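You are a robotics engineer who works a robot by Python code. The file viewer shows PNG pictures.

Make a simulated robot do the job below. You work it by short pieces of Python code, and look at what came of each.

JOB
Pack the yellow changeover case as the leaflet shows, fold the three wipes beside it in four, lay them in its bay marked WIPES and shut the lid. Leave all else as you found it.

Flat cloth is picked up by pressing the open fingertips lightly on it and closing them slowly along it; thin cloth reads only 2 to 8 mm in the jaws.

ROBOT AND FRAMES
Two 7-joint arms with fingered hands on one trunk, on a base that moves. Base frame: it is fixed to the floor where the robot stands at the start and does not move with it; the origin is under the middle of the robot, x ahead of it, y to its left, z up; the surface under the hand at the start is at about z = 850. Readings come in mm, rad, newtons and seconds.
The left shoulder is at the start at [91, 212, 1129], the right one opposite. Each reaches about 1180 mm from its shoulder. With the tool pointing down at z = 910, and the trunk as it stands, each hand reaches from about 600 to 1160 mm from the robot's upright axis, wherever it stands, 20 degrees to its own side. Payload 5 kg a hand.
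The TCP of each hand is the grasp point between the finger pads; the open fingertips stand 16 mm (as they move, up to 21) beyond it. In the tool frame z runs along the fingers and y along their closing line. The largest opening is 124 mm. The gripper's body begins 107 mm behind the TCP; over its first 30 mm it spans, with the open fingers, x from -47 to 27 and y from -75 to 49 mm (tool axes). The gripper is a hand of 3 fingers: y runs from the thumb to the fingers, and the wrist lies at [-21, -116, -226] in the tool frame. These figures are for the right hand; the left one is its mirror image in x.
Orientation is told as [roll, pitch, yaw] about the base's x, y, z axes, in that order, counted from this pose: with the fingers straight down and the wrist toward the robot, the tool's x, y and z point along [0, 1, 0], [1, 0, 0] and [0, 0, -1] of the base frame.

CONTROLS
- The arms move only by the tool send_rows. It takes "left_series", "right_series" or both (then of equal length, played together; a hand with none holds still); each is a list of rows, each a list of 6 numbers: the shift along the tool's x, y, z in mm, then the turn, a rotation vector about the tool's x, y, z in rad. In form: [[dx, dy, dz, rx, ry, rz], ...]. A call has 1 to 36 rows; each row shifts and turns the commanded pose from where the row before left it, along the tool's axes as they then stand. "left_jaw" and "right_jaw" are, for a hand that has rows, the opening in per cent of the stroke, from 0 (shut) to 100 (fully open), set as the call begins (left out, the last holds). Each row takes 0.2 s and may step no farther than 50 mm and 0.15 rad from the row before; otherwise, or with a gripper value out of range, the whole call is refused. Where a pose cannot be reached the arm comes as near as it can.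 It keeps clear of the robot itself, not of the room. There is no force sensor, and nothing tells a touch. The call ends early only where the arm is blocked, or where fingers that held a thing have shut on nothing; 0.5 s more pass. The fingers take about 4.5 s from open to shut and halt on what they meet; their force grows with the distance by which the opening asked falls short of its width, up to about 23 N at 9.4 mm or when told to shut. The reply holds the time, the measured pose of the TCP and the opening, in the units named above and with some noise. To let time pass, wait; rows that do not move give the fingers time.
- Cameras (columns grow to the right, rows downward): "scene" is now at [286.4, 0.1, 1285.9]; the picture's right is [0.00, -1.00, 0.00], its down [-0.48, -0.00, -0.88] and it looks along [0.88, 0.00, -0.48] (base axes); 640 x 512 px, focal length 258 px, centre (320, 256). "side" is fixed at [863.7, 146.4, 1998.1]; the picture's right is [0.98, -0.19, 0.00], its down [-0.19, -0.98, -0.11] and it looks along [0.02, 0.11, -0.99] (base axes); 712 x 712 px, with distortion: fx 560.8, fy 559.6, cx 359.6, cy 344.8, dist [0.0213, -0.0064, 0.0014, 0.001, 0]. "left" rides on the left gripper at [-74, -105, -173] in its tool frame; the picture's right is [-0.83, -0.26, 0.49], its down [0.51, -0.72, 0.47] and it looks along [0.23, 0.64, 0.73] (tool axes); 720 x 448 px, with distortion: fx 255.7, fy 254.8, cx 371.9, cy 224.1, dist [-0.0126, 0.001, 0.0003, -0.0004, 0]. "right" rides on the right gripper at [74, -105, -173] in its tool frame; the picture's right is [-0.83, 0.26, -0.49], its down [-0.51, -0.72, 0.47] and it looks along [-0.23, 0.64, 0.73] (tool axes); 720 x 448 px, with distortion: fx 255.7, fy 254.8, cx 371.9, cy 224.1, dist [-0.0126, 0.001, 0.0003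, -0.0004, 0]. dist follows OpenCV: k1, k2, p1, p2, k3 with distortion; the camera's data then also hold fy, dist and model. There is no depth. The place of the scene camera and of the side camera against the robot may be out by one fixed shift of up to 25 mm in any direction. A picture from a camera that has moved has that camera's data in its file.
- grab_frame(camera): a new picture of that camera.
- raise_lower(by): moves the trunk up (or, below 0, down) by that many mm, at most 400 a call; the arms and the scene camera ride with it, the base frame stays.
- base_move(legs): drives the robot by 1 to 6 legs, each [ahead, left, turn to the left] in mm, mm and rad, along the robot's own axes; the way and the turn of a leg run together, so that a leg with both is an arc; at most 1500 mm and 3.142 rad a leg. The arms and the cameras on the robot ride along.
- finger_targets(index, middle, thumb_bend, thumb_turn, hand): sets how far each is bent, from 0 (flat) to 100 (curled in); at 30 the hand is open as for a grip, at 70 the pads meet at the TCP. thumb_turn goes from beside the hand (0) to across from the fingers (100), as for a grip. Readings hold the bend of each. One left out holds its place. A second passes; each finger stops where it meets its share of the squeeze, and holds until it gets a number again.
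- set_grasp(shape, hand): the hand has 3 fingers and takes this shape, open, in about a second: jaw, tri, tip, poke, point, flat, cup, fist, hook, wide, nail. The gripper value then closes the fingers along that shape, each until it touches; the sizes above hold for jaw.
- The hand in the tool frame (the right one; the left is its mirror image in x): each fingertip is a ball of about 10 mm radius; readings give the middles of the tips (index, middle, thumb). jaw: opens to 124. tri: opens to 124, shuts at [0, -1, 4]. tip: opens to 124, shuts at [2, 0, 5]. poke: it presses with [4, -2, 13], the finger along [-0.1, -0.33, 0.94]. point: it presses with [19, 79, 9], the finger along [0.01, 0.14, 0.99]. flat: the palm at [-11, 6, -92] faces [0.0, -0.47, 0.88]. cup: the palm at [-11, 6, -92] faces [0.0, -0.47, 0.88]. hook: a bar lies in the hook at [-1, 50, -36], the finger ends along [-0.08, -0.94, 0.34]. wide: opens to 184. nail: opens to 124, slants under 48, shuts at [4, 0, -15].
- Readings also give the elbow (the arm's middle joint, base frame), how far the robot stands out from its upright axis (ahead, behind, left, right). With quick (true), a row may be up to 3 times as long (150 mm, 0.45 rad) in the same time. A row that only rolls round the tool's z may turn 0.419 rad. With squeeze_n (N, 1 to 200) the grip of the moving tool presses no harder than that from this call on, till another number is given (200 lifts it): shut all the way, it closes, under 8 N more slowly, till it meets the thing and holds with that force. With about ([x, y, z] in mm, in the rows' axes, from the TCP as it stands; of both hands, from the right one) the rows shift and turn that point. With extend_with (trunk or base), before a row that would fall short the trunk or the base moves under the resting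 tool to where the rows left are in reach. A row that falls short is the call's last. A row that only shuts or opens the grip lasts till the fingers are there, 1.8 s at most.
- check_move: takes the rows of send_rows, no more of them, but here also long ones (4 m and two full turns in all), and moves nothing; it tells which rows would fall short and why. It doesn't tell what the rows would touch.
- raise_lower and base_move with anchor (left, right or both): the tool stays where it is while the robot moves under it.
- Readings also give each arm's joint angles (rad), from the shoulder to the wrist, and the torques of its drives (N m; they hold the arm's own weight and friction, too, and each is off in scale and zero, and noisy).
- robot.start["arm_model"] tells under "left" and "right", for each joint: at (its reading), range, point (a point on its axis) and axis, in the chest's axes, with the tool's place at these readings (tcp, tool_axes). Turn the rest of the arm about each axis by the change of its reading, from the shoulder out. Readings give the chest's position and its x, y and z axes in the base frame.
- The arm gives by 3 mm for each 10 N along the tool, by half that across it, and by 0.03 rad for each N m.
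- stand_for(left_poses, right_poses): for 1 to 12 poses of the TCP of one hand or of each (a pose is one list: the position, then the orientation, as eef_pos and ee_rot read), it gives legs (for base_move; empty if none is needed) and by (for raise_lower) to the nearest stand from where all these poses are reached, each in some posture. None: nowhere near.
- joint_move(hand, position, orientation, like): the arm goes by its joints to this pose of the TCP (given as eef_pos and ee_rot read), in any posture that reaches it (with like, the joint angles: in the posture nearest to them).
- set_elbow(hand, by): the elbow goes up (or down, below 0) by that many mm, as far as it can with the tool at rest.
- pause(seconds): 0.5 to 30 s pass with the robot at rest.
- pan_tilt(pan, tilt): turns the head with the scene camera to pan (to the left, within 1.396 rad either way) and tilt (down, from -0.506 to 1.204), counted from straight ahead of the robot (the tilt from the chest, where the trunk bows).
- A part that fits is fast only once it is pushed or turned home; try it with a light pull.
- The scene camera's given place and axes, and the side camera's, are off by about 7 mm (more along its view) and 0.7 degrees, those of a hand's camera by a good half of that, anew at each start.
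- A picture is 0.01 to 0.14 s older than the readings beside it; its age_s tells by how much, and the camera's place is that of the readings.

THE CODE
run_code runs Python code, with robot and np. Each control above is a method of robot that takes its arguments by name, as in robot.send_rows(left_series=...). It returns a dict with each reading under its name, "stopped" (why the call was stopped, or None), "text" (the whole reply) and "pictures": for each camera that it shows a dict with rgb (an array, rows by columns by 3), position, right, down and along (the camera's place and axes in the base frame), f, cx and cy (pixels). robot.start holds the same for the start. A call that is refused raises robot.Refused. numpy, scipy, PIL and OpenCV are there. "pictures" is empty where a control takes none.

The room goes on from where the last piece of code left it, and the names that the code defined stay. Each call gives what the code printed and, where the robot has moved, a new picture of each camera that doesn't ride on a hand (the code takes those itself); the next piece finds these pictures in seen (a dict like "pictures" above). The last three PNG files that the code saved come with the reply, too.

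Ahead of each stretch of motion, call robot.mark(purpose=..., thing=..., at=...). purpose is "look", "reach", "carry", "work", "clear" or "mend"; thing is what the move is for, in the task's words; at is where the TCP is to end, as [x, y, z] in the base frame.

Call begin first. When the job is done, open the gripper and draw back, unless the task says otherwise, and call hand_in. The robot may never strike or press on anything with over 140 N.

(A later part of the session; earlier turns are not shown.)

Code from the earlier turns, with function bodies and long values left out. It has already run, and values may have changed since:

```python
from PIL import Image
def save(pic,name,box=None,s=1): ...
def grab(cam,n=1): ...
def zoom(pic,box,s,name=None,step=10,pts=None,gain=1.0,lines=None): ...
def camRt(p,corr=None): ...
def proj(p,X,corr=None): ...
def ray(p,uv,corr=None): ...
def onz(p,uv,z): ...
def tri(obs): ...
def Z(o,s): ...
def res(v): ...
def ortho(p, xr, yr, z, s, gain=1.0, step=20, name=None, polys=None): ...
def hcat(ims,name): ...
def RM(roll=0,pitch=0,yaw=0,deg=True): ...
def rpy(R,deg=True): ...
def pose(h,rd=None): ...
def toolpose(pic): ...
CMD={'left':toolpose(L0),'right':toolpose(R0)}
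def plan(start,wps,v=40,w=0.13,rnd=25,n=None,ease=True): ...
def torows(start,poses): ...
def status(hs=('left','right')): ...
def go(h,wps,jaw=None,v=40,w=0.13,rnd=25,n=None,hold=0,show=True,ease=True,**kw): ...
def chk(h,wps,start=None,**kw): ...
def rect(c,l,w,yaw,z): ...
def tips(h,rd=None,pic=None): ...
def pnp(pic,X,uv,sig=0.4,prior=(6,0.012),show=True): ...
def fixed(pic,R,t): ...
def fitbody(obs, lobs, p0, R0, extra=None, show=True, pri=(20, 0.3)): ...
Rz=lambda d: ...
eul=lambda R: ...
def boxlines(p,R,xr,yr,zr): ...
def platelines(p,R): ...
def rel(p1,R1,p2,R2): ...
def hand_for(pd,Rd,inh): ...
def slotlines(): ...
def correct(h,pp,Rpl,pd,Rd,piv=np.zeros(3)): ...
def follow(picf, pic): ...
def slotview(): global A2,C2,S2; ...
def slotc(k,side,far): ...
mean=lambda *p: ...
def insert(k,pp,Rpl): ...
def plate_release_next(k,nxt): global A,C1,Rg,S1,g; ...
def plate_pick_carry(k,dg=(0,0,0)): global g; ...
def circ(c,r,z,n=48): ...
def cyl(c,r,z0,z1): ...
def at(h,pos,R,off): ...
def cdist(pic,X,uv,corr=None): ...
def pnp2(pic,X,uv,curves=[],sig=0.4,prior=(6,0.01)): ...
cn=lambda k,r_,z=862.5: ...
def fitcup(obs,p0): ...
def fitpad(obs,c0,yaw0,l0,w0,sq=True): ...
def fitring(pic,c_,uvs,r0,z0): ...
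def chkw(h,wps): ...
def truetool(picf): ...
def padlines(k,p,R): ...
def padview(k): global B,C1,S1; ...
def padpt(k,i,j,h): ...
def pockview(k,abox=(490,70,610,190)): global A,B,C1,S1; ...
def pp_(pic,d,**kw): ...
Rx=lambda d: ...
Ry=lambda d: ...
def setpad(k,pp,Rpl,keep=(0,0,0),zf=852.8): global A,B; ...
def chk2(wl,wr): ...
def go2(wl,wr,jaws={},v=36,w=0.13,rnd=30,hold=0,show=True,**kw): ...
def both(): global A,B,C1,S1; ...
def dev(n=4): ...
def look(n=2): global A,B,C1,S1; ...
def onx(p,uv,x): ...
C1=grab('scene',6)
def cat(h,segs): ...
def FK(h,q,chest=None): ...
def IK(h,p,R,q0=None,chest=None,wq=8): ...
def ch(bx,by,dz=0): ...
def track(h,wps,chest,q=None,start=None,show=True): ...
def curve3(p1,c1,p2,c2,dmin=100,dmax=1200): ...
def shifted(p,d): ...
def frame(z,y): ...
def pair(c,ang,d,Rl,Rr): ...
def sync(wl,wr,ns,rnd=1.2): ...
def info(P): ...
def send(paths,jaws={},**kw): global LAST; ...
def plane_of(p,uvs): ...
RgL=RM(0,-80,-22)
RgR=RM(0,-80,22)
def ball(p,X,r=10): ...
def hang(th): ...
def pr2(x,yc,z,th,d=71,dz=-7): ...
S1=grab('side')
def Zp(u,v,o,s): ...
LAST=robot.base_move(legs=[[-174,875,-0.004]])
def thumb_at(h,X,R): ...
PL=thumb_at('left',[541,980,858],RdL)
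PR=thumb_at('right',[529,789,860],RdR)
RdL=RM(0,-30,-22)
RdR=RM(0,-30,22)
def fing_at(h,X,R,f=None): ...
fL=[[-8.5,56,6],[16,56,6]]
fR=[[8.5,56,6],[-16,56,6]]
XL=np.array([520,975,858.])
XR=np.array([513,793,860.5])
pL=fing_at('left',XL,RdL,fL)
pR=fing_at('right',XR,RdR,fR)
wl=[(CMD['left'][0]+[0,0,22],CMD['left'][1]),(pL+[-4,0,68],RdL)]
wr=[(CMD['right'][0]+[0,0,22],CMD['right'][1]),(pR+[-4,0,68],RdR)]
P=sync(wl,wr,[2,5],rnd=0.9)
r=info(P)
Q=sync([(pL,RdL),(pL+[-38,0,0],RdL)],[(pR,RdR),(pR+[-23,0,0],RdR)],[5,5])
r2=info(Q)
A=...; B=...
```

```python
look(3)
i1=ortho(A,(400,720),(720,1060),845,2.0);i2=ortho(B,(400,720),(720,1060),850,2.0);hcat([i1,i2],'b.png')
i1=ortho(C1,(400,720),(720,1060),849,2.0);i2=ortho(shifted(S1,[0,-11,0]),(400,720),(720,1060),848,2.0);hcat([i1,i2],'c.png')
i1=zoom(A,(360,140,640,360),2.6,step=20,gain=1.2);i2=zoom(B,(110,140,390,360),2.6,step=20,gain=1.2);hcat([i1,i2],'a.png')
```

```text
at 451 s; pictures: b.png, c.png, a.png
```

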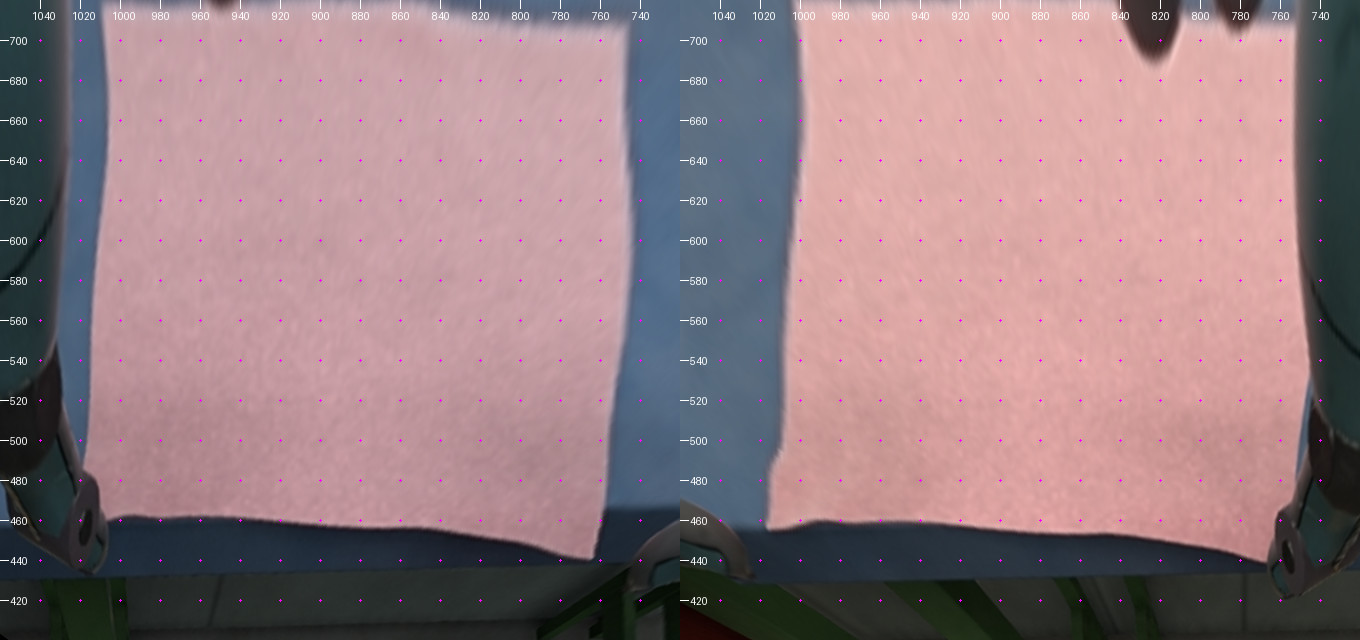

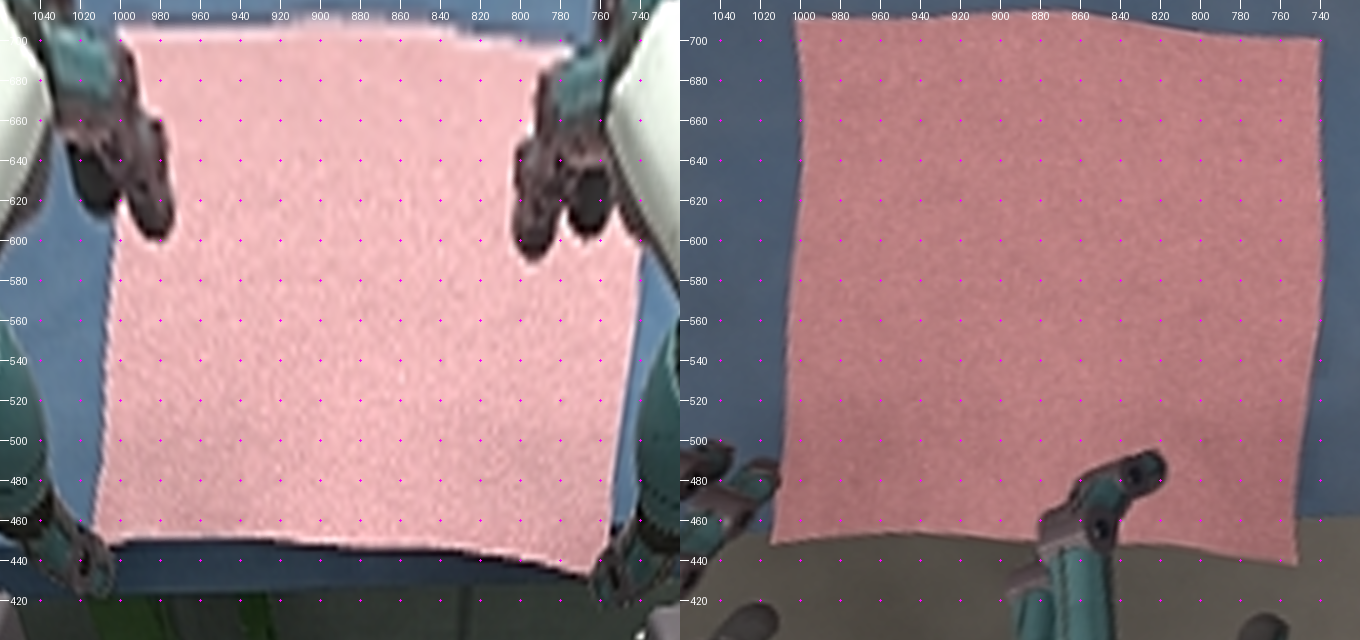

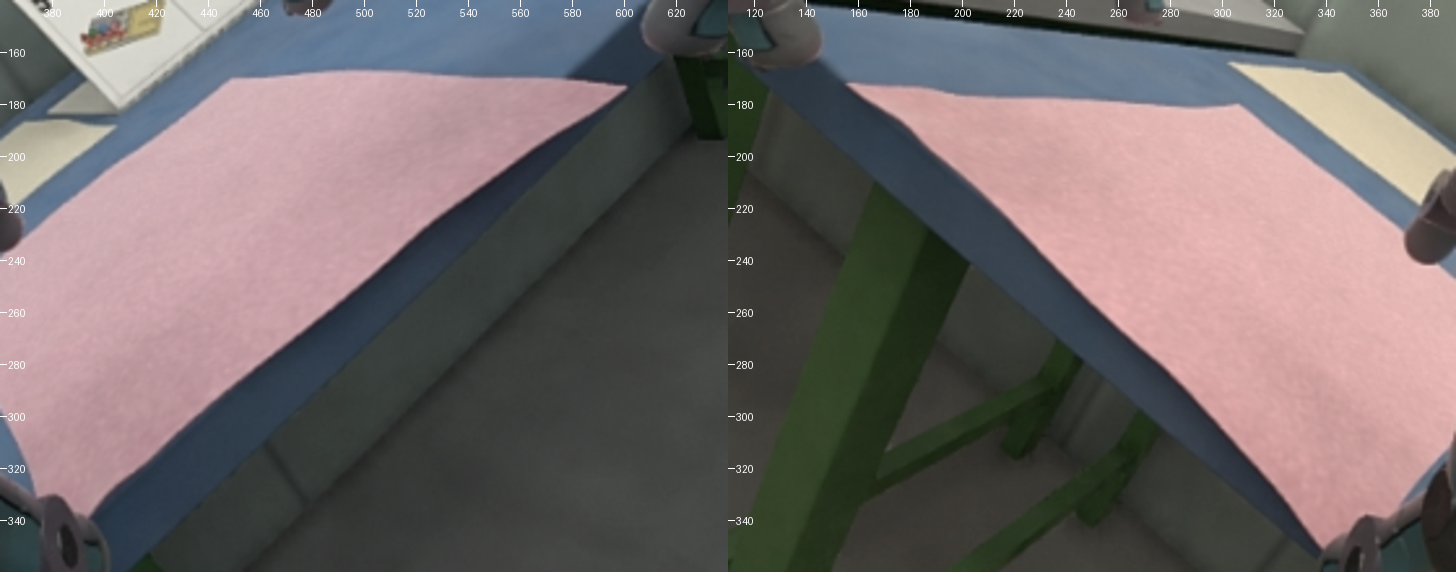

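```python
XL=np.array([517,978,857.5]);XR=np.array([510,790,860.5])
pL=fing_at('left',XL,RdL);pR=fing_at('right',XR,RdR);print(pL,pR)
robot.mark(purpose='work',thing='pink wipe, slide to the table edge',at=((pL+pR)/2-[14,0,0]).tolist())
P=sync([(pL+[0,0,14],RdL),(pL,RdL)],[(pR+[0,0,14],RdR),(pR,RdR)],[3,3],rnd=0.9);r=info(P)
if 'every row' in r['text']:
    send(P);status();d=dev(3);print(d)
    if min(d['left'][2],d['right'][2])>0.3:
        send(sync([(pL+[-24,0,0],RdL)],[(pR+[-5,0,0],RdR)],[4],rnd=0.9));status();print(dev(3))
    look(2)
    i1=ortho(A,(400,720),(720,1060),845,2.0);i2=ortho(B,(400,720),(720,1060),850,2.0);hcat([i1,i2],'b.png')
    i1=ortho(C1,(400,720),(720,1060),849,2.0);i2=ortho(shifted(S1,[0,-11,0]),(400,720),(720,1060),848,2.0);hcat([i1,i2],'c.png')
    hcat([Image.fromarray(A['rgb']),Image.fromarray(B['rgb'])],'a.png')
```

```text
[468.43 993.09 833.94] [461.39 774.57 837.17]
left 8 max step 17.3 mm 0.000 rad
right 8 max step 17.1 mm 0.000 rad
dist [214, 215, 217, 218, 218, 218, 218, 218]
every row is in reach
left pos [468.3 992.4 834.6] rpy [ -0.06 -29.79 -22.  ] cmd [468.43 993.09 833.94] [  0. -30. -22.] open 90.6 tips [[-7.8, 55.6, 4.9], [16.2, 56.2, 4.2], [0.6, -56.2, 2.8]] elbow [22.0, 1439.1, 872.0]
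right pos [461.6 774.4 837.4] rpy [  0.23 -29.91  21.72] cmd [461.39 774.57 837.17] [ -0. -30.  22.] open 91.7 tips [[8.5, 56.1, 5.0], [-16.3, 55.5, 5.1], [-0.1, -56.4, 2.5]] elbow [96.8, 269.1, 1001.2]
t 453.4 stopped None chest [-177.6, 864.4, 1139.2]
{'left': array([-0.15, -0.63,  0.01]), 'right': array([ 0.77, -0.25, -0.08])}
at 453 s; pictures: scene, side, b.png, c.png, a.png
```

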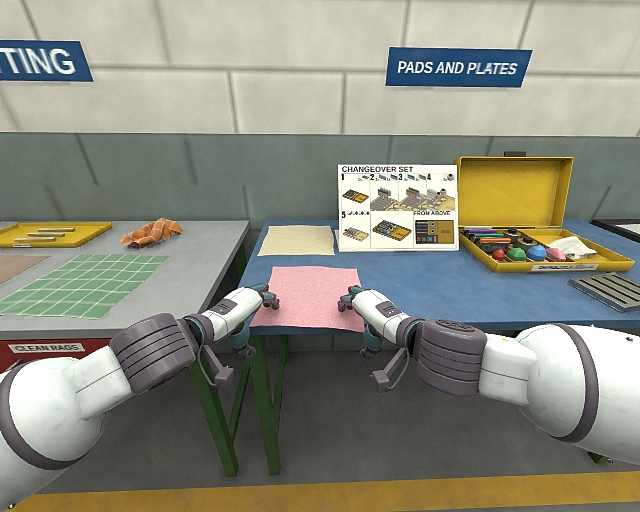

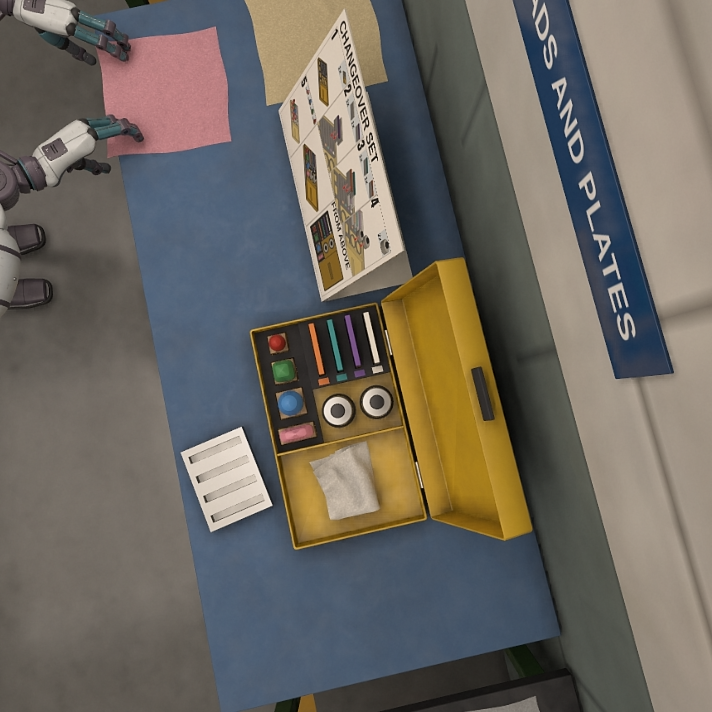

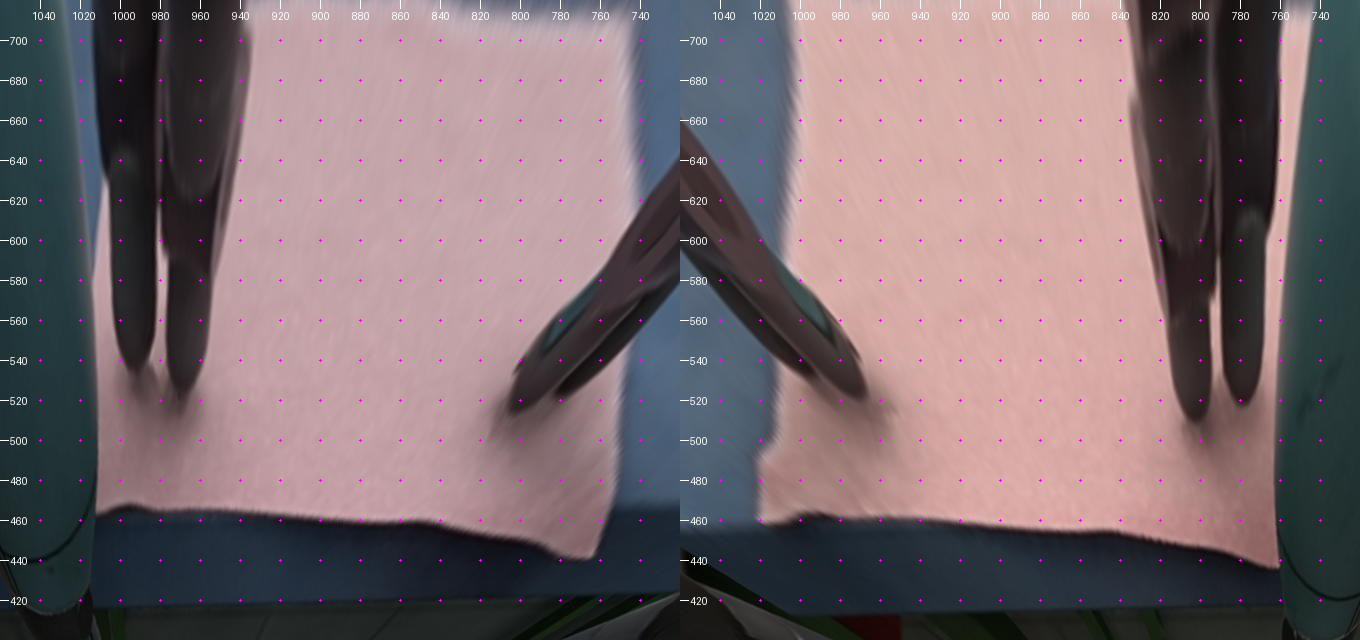

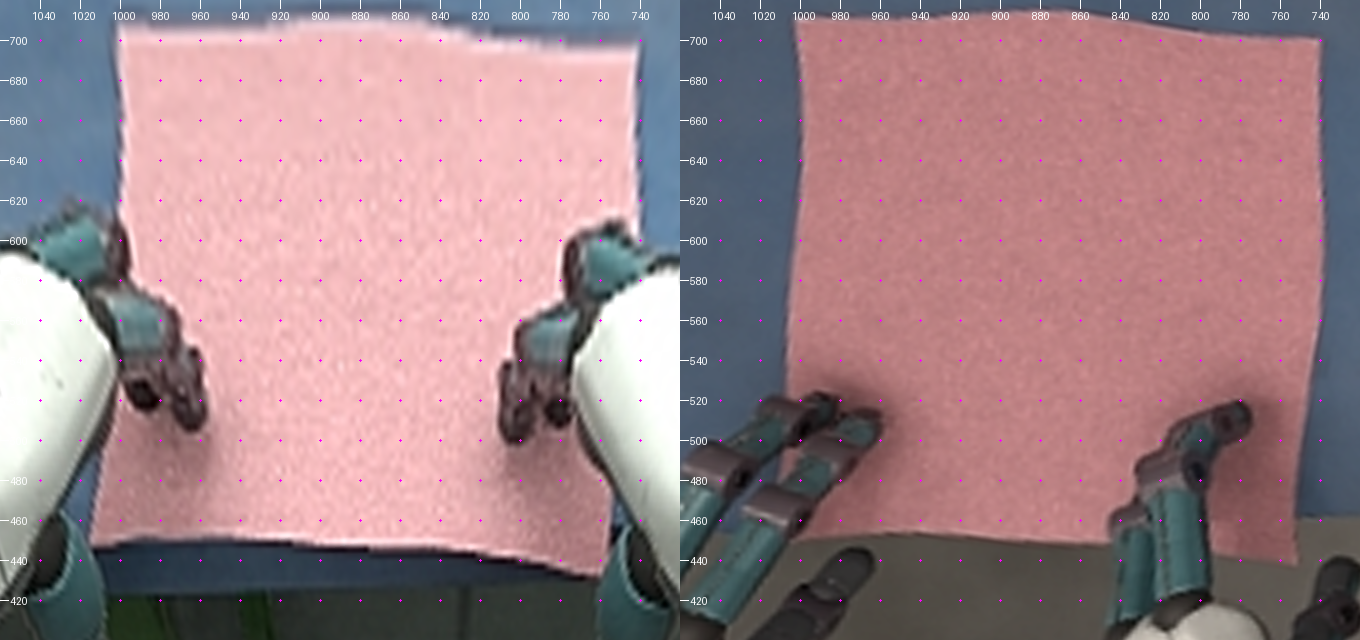

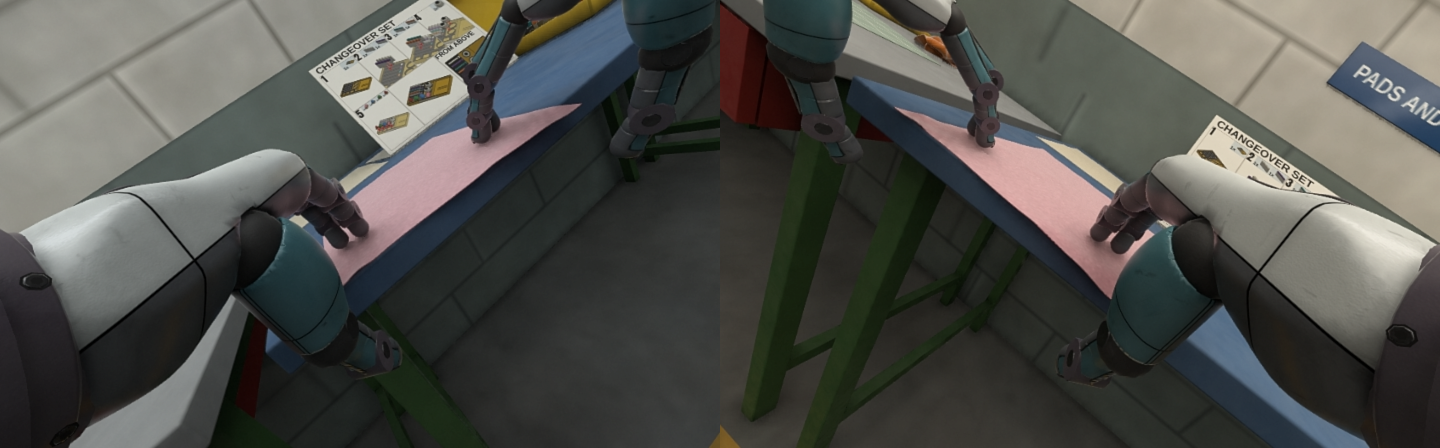

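```python
pL=pL+[0,0,-6];pR=pR+[0,0,-3.5]
send({'left':[(pL+[0,0,2],RdL),(pL,RdL)],'right':[(pR+[0,0,1],RdR),(pR,RdR)]});status();d=dev(4);print(d)
if min(d['left'][2],d['right'][2])>0.4:
    send(sync([(pL+[-24,0,0],RdL)],[(pR+[-5,0,0],RdR)],[4],rnd=0.9));status();print(dev(3))
look(2)
i1=ortho(C1,(400,720),(720,1060),849,2.0);i2=ortho(shifted(S1,[0,-11,0]),(400,720),(720,1060),848,2.0);hcat([i1,i2],'c.png')
hcat([Image.fromarray(A['rgb']),Image.fromarray(B['rgb'])],'a.png')
```

```text
left pos [468.  992.3 831.4] rpy [ -0.06 -30.19 -22.  ] cmd [468.43 993.09 827.94] [  0. -30. -22.] open 90.9 tips [[-7.8, 55.6, 4.9], [15.8, 57.6, 5.0], [0.6, -56.2, 2.8]] elbow [20.0, 1437.9, 870.0]
right pos [461.1 774.  835.8] rpy [  0.11 -30.31  21.72] cmd [461.39 774.57 833.67] [ -0. -30.  22.] open 92.4 tips [[8.5, 56.1, 5.0], [-16.1, 57.3, 3.9], [-0.1, -56.4, 2.5]] elbow [95.1, 269.0, 999.0]
t 454.2 stopped None chest [-178.5, 864.5, 1139.5]
{'left': array([-0.39, -0.57,  2.8 ]), 'right': array([ 0.1 , -0.67,  2.17])}
left pos [445.2 991.7 831.6] rpy [  0.   -30.31 -21.89] cmd [444.43 993.09 827.94] [  0. -30. -22.] open 90.9 tips [[-8.3, 56.3, 5.0], [14.9, 56.1, 3.2], [1.0, -57.0, 3.0]] elbow [6.9, 1446.1, 872.1]
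right pos [457.3 773.3 835.4] rpy [  0.17 -30.19  21.72] cmd [456.39 774.57 833.67] [ -0. -30.  22.] open 91.7 tips [[8.3, 56.2, 4.6], [-15.5, 55.8, 4.1], [-0.1, -56.4, 2.5]] elbow [93.0, 268.0, 998.9]
t 455.8 stopped None chest [-178.1, 864.4, 1140.0]
{'left': array([ 0.76, -1.05,  2.91]), 'right': array([ 1.25, -1.23,  2.17])}
at 456 s; pictures: scene, side, c.png, a.png
```

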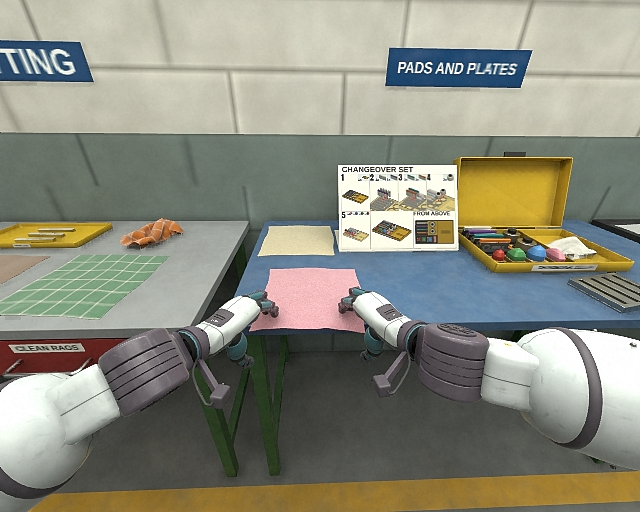

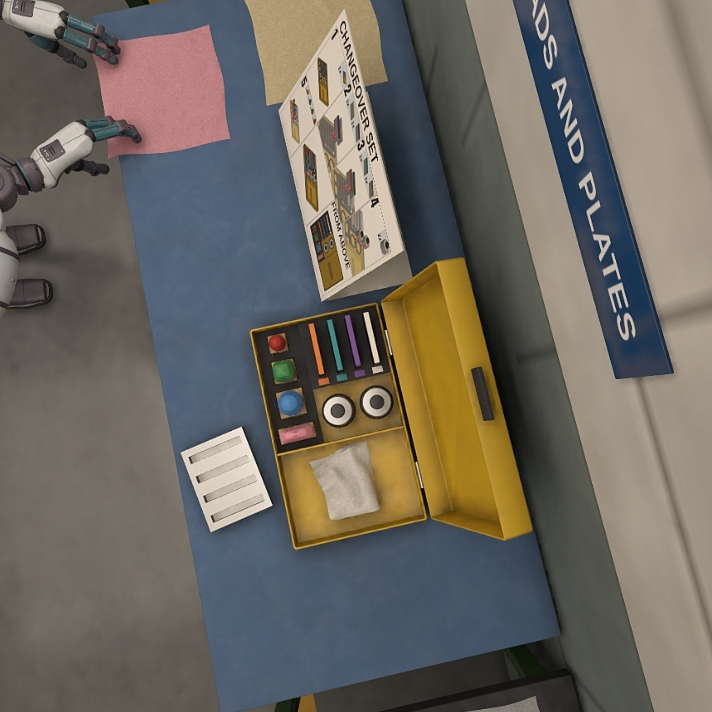

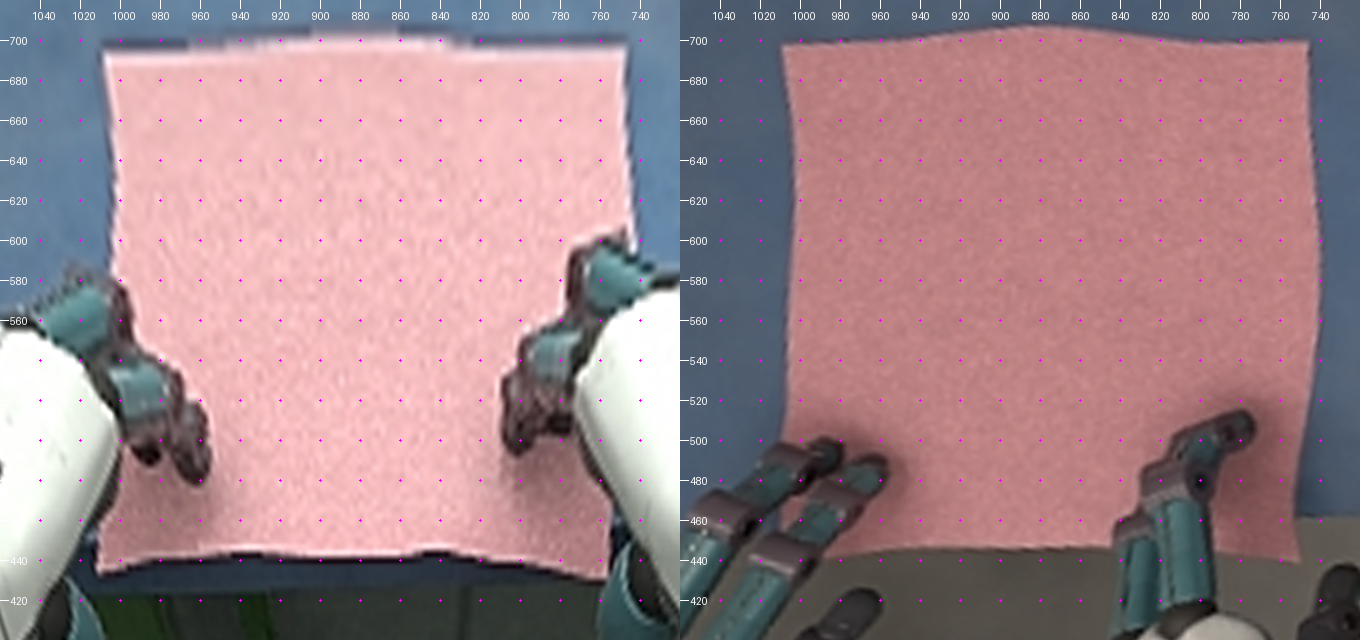

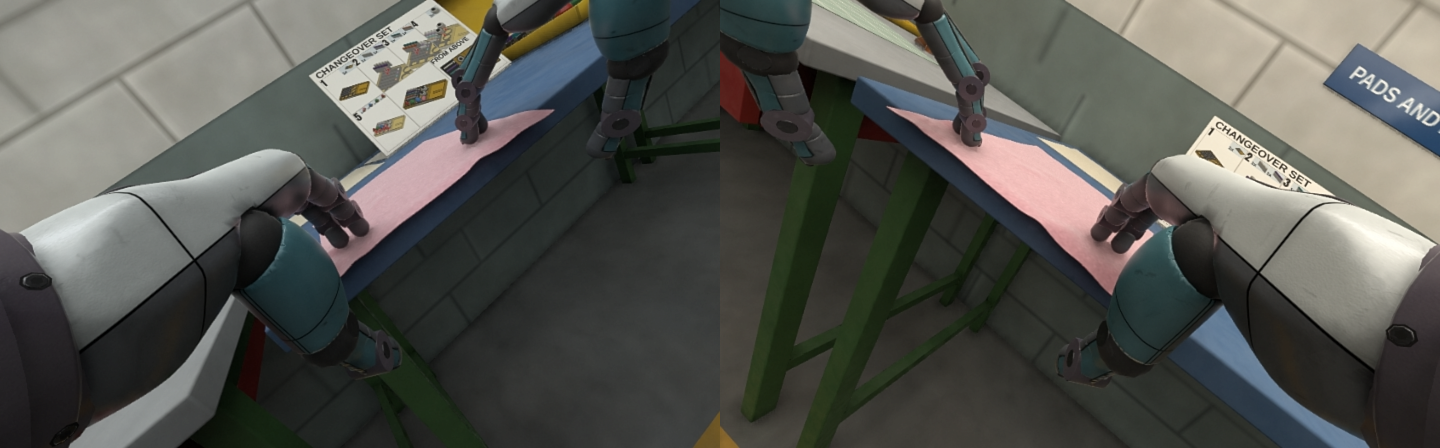

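```python
send(sync([(pL+[-38,0,0.5],RdL)],[(pR+[-12,0,0],RdR)],[4],rnd=0.8));status();print(dev(3))
look(2)
i1=ortho(C1,(400,720),(720,1060),849,2.0);i2=ortho(shifted(S1,[0,-11,0]),(400,720),(720,1060),848,2.0);hcat([i1,i2],'c.png')
hcat([Image.fromarray(A['rgb']),Image.fromarray(B['rgb'])],'a.png')
```

```text
left pos [432.2 992.5 831.6] rpy [  0.11 -30.42 -22.  ] cmd [430.43 993.09 828.44] [  0. -30. -22.] open 91.1 tips [[-8.3, 56.3, 5.0], [15.6, 57.2, 4.7], [1.0, -57.0, 3.0]] elbow [-2.0, 1450.0, 872.9]
right pos [450.9 773.5 835.8] rpy [  0.23 -30.31  21.6 ] cmd [449.39 774.57 833.67] [ -0. -30.  22.] open 91.7 tips [[8.3, 56.2, 4.6], [-14.8, 55.8, 5.3], [-0.1, -56.4, 2.5]] elbow [90.1, 266.1, 998.1]
t 457.7 stopped None chest [-178.0, 864.5, 1140.0]
{'left': array([ 1.66, -0.37,  2.29]), 'right': array([ 1.71, -1.01,  2.29])}
at 458 s; pictures: scene, side, c.png, a.png
```

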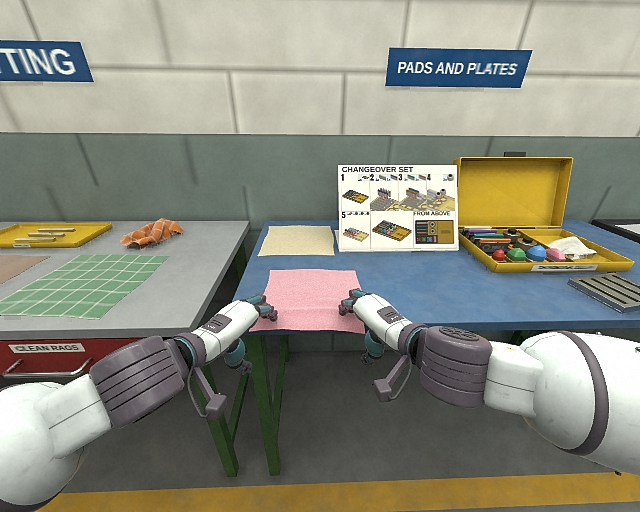

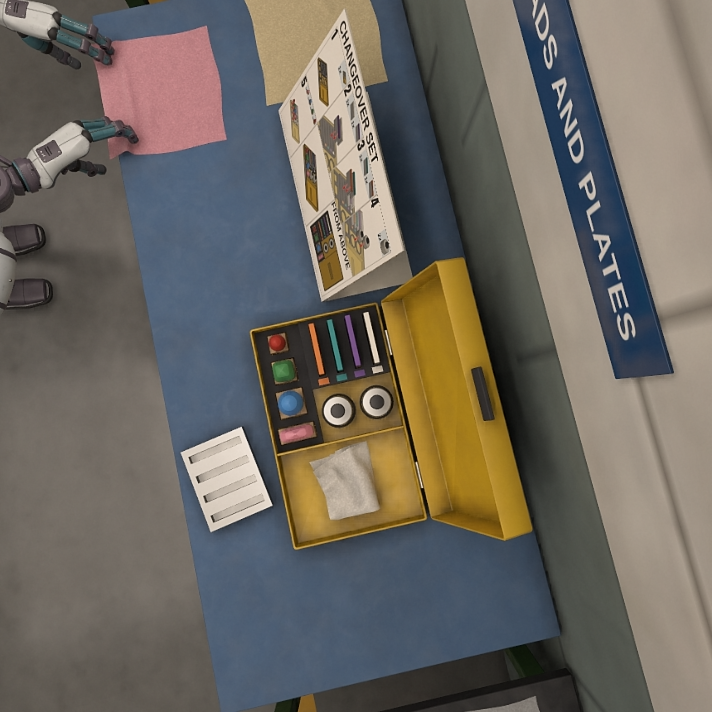

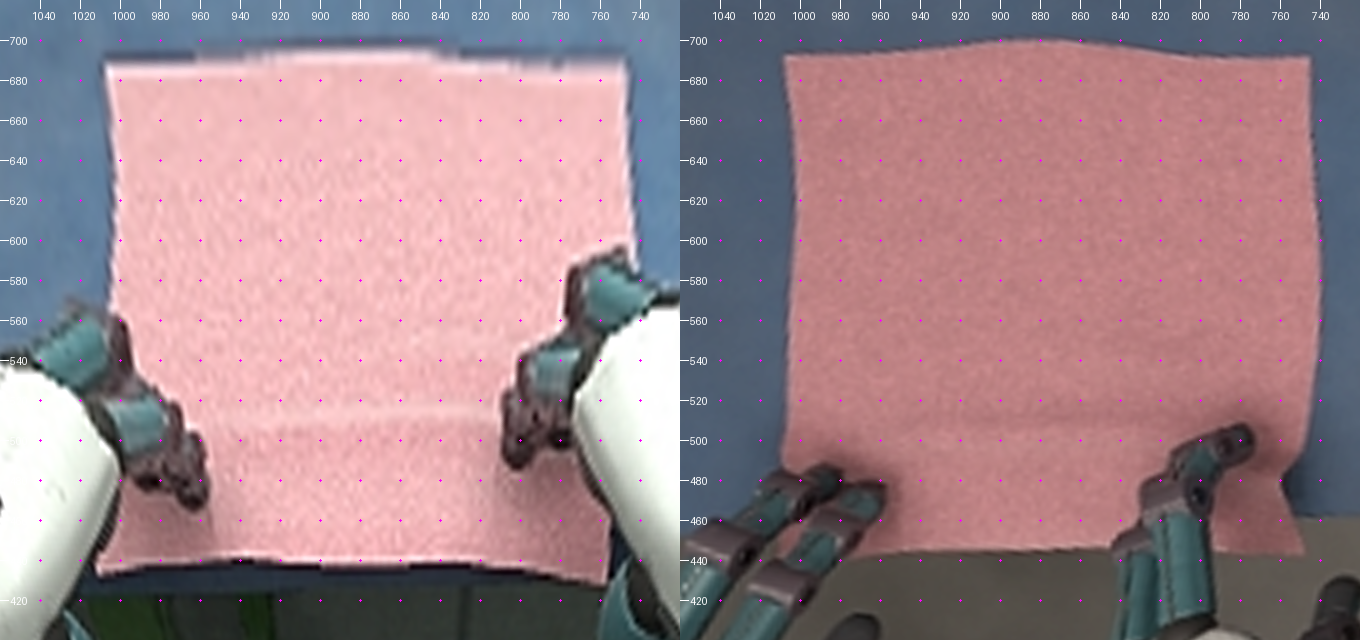

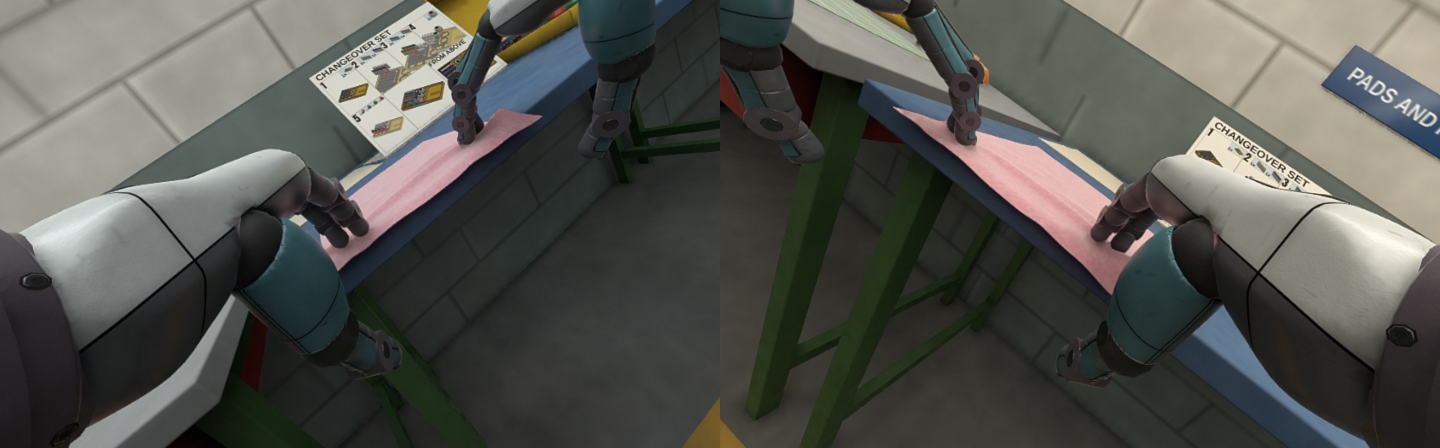

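```python
PgL=np.array([447,1000,848.]);PgR=np.array([453,772,851.])
wl=[(CMD['left'][0]+[0,0,20],RM(0,-34,-22)),(PgL-RgL[:,2]*42,RgL)]
wr=[(CMD['right'][0]+[0,0,20],RM(0,-34,22)),(PgR-RgR[:,2]*42,RgR)]
P=sync(wl,wr,[2,7],rnd=0.9);r=info(P)
track('left',wl,None);track('right',wr,None)
if 'every row' in r['text']:
    robot.mark(purpose='reach',thing='pink wipe, near corners',at=((PgL+PgR)/2).tolist())
    send(P,{'left':50,'right':50});status()
    look(3)
    i1=ortho(C1,(400,720),(720,1060),849,2.0);i2=ortho(shifted(S1,[0,-11,0]),(400,720),(720,1060),848,2.0);hcat([i1,i2],'c.png')
    hcat([Image.fromarray(A['rgb']),Image.fromarray(B['rgb'])],'a.png')
    hcat([zoom(A,(320,200,500,350),4,step=20,gain=1.3),zoom(B,(240,200,420,350),4,step=20,gain=1.3)],'b.png')
```

```text
left 11 max step 7.9 mm 0.115 rad
right 11 max step 7.9 mm 0.115 rad
dist [219, 219, 220, 225, 230, 236, 241, 247, 253, 257, 259]
every row is in reach
left [430. 993. 848.] err 0.0 q [1.02, 0.95, -0.68, 2.35, 0.2, -0.88, 0.87] elbow [ -11. 1453.  872.] wrist [ 233. 1096.  971.]
left [ 409. 1015.  855.] err 0.0 q [0.36, 0.28, -0.05, 2.16, -0.52, 0.22, 0.86] elbow [-230. 1206.  672.] wrist [ 192. 1126.  780.]
right [449. 775. 854.] err 0.0 q [1.65, 1.02, -1.39, 2.3, 0.04, -0.91, 1.32] elbow [ 83. 262. 997.] wrist [251. 672. 976.]
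right [415. 757. 858.] err 0.0 q [1.18, 1.01, -1.31, 2.16, -1.5, -1.01, 2.2] elbow [  2. 266. 898.] wrist [198. 646. 783.]
left pos [ 408.2 1015.   855.3] rpy [ -0.4  -79.93 -21.37] cmd [ 408.65 1015.49  855.29] [  0. -80. -22.] open 61.2 tips [[-9.7, 40.1, 4.5], [15.0, 41.0, 5.2], [0.0, -40.8, 2.3]] elbow [-233.1, 1177.9, 665.0]
right pos [414.9 756.2 858.7] rpy [  0.23 -79.7   22.06] cmd [414.65 756.51 858.29] [  0. -80.  22.] open 61.6 tips [[7.7, 40.6, 4.7], [-15.2, 41.7, 4.7], [0.4, -42.0, 2.7]] elbow [-8.0, 265.9, 889.1]
t 460.4 stopped None chest [-177.7, 864.5, 1139.4]
at 460 s; pictures: scene, side, c.png, a.png, b.png
```

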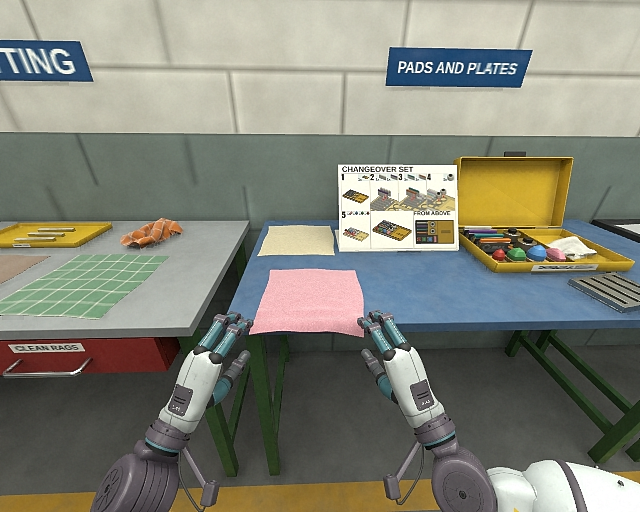

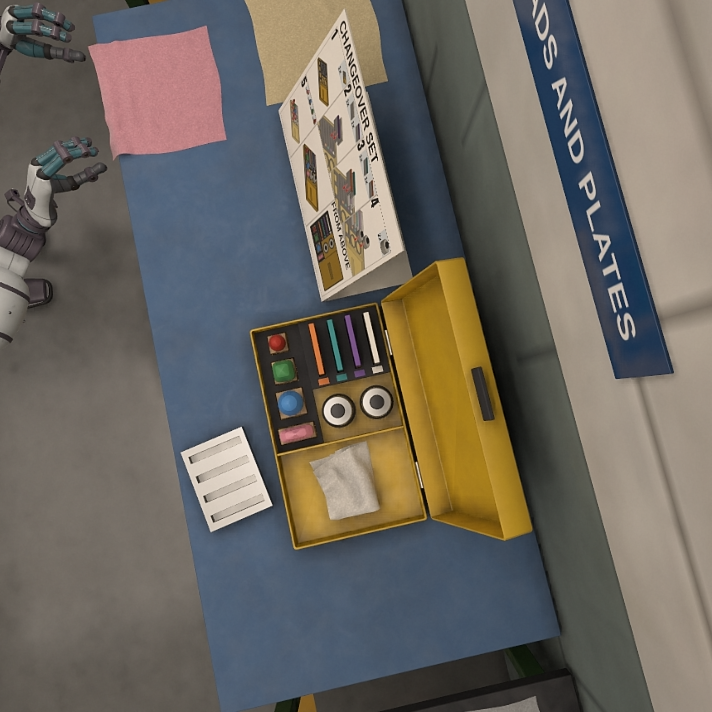

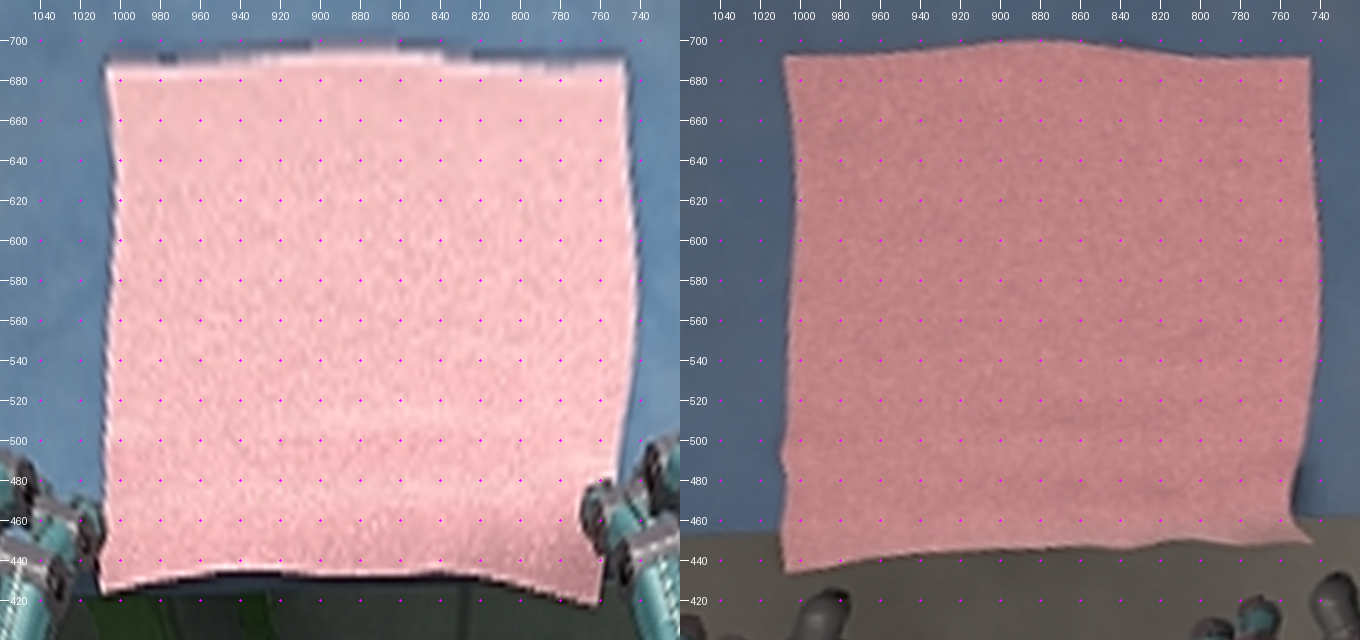

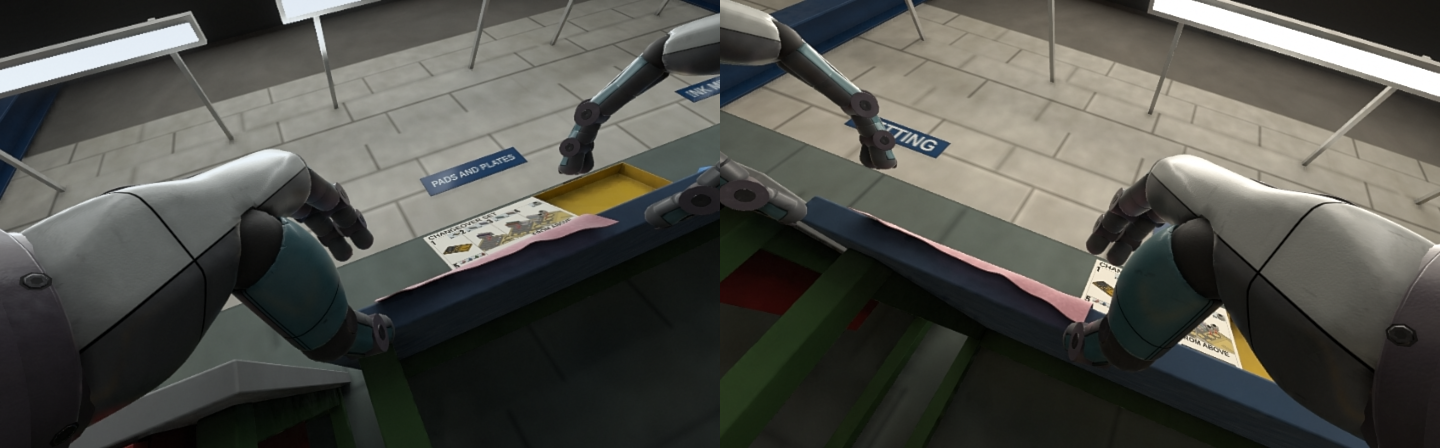

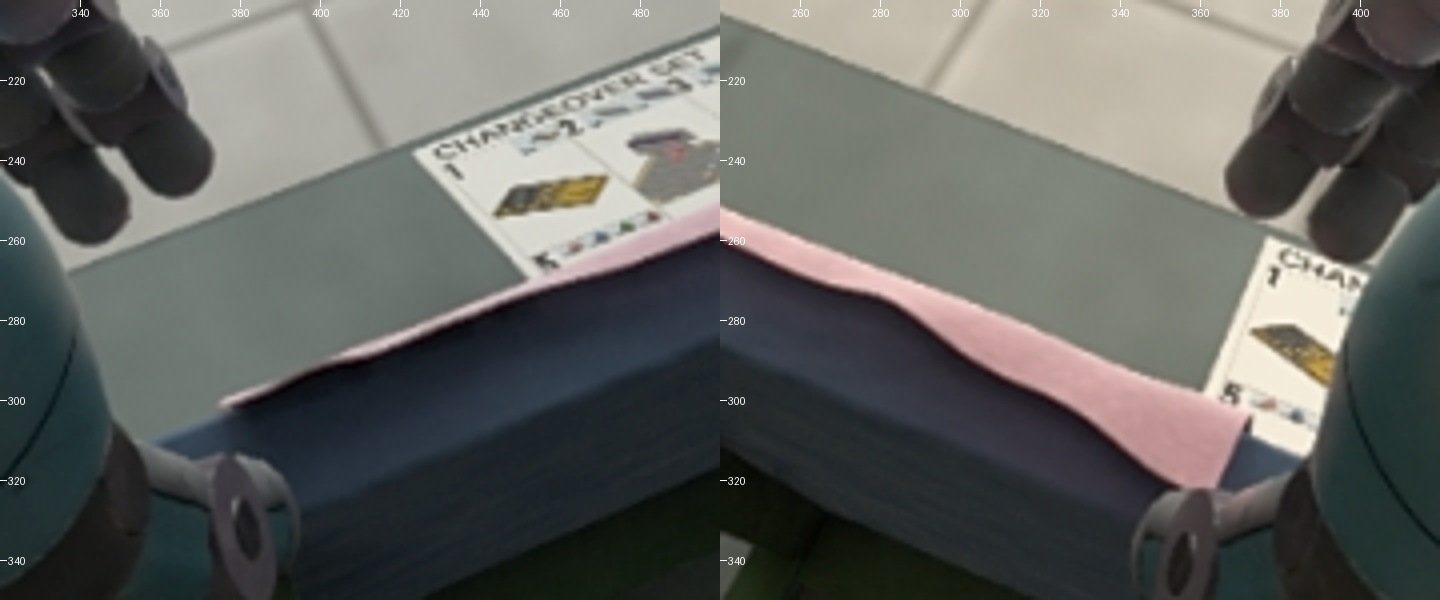

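```python
S2=shifted(S1,[0,-11,0])
hcat([zoom(A,(570,195,640,245),10,step=10,gain=1.3),zoom(B,(110,185,180,235),10,step=10,gain=1.3)],'a.png')
uCl=proj(C1,np.array([424.,1009,849]));uSl=proj(S2,np.array([434.,1007,848]))
uCr=proj(C1,np.array([417.,762,849]));uSr=proj(S2,np.array([450.,744,848]))
print('L: scene+side',tri([(C1,uCl),(S2,uSl)]),'A+B',tri([(A,(375.3,301)),(B,(132,209))]),'A+side',tri([(A,(375.3,301)),(S2,uSl)]))
print('R: scene+side',tri([(C1,uCr),(S2,uSr)]),'A+B',tri([(A,(617,222)),(B,(361,324))]),'B+side',tri([(B,(361,324)),(S2,uSr)]))
print('table top edge A',onx(A,(360,309.5),455),onx(A,(374,304),455),'bottom',onx(A,(400,325),455),onx(A,(480,291),457))
print('table top edge B',onx(B,(372,308),461.5),onx(B,(386,313.5),461.5),'bottom',onx(B,(340,329),461),onx(B,(260,294),459))
print('corner A at x=434',onx(A,(375.3,301),434),' corner B at x=447',onx(B,(361,324),447),'hump',onx(B,(372,304),468))
print(tips('left',pic=A),tips('right',pic=B))
```

```text
L: scene+side [ 431.52 1011.86  841.37] A+B [ 450.08 1016.35  848.3 ] A+side [ 430.32 1015.88  839.19]
R: scene+side [441.24 756.41 823.81] A+B [451.29 756.21 830.03] B+side [443.66 755.72 831.07]
table top edge A [ 455.   1032.65  843.75] [ 455.   1018.34  843.6 ] bottom [ 455.   1002.83  817.04] [457.   919.68 817.66]
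table top edge B [461.5  751.76 851.72] [461.5  737.57 851.71] bottom [461.   772.55 823.57] [459.   854.34 825.11]
corner A at x=434 [ 434.   1016.19  840.4 ]  corner B at x=447 [447.   756.15 831.87] hump [468.   753.04 856.96]
[[ 416.04 1001.06  893.08]
 [ 426.03 1023.66  893.88]
 [ 404.4  1016.32  813.86]] [[423.61 767.28 897.73]
 [432.45 746.15 898.75]
 [410.87 754.43 816.79]]
at 460 s; pictures: a.png
```

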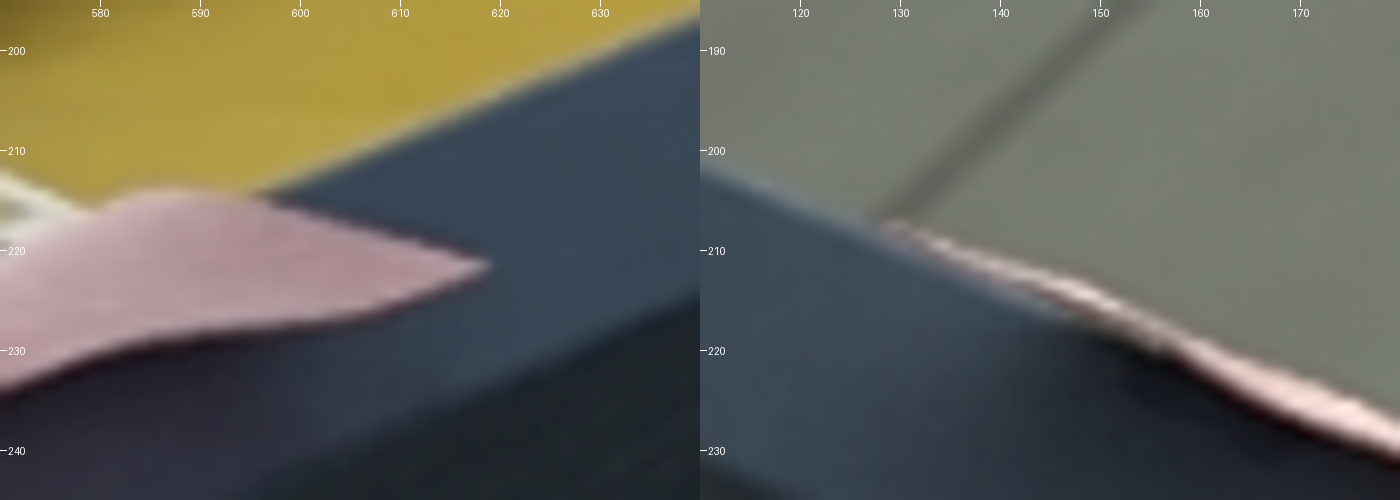

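```python
S1=grab('side',6);S2=shifted(S1,[0,-11,0])
tl=tips('left',pic=A);tr=tips('right',pic=B)
def circ(p,X,r=10,n=24):
    t,d=ray(p,proj(p,X));d=d[0];a=np.cross(d,[0,0,1.]);a/=np.linalg.norm(a);b=np.cross(d,a)
    return proj(p,np.array([X+r*(np.cos(k)*a+np.sin(k)*b) for k in np.linspace(0,2*np.pi,n)]))
edge=proj(S2,np.array([[461+(760-y)*0.0255,y,847.] for y in np.linspace(700,1075,10)]))
i1=zoom(S1,(45,10,125,85),9,step=10,gain=1.4,lines=[circ(S2,x+[0,-3,4]) for x in tl]+[edge])
i2=zoom(S1,(60,125,140,200),9,step=10,gain=1.4,lines=[circ(S2,x+[0,0,-4]) for x in tr]+[edge])
hcat([i1,i2],'a.png')
```

```text
at 460 s; pictures: a.png
```

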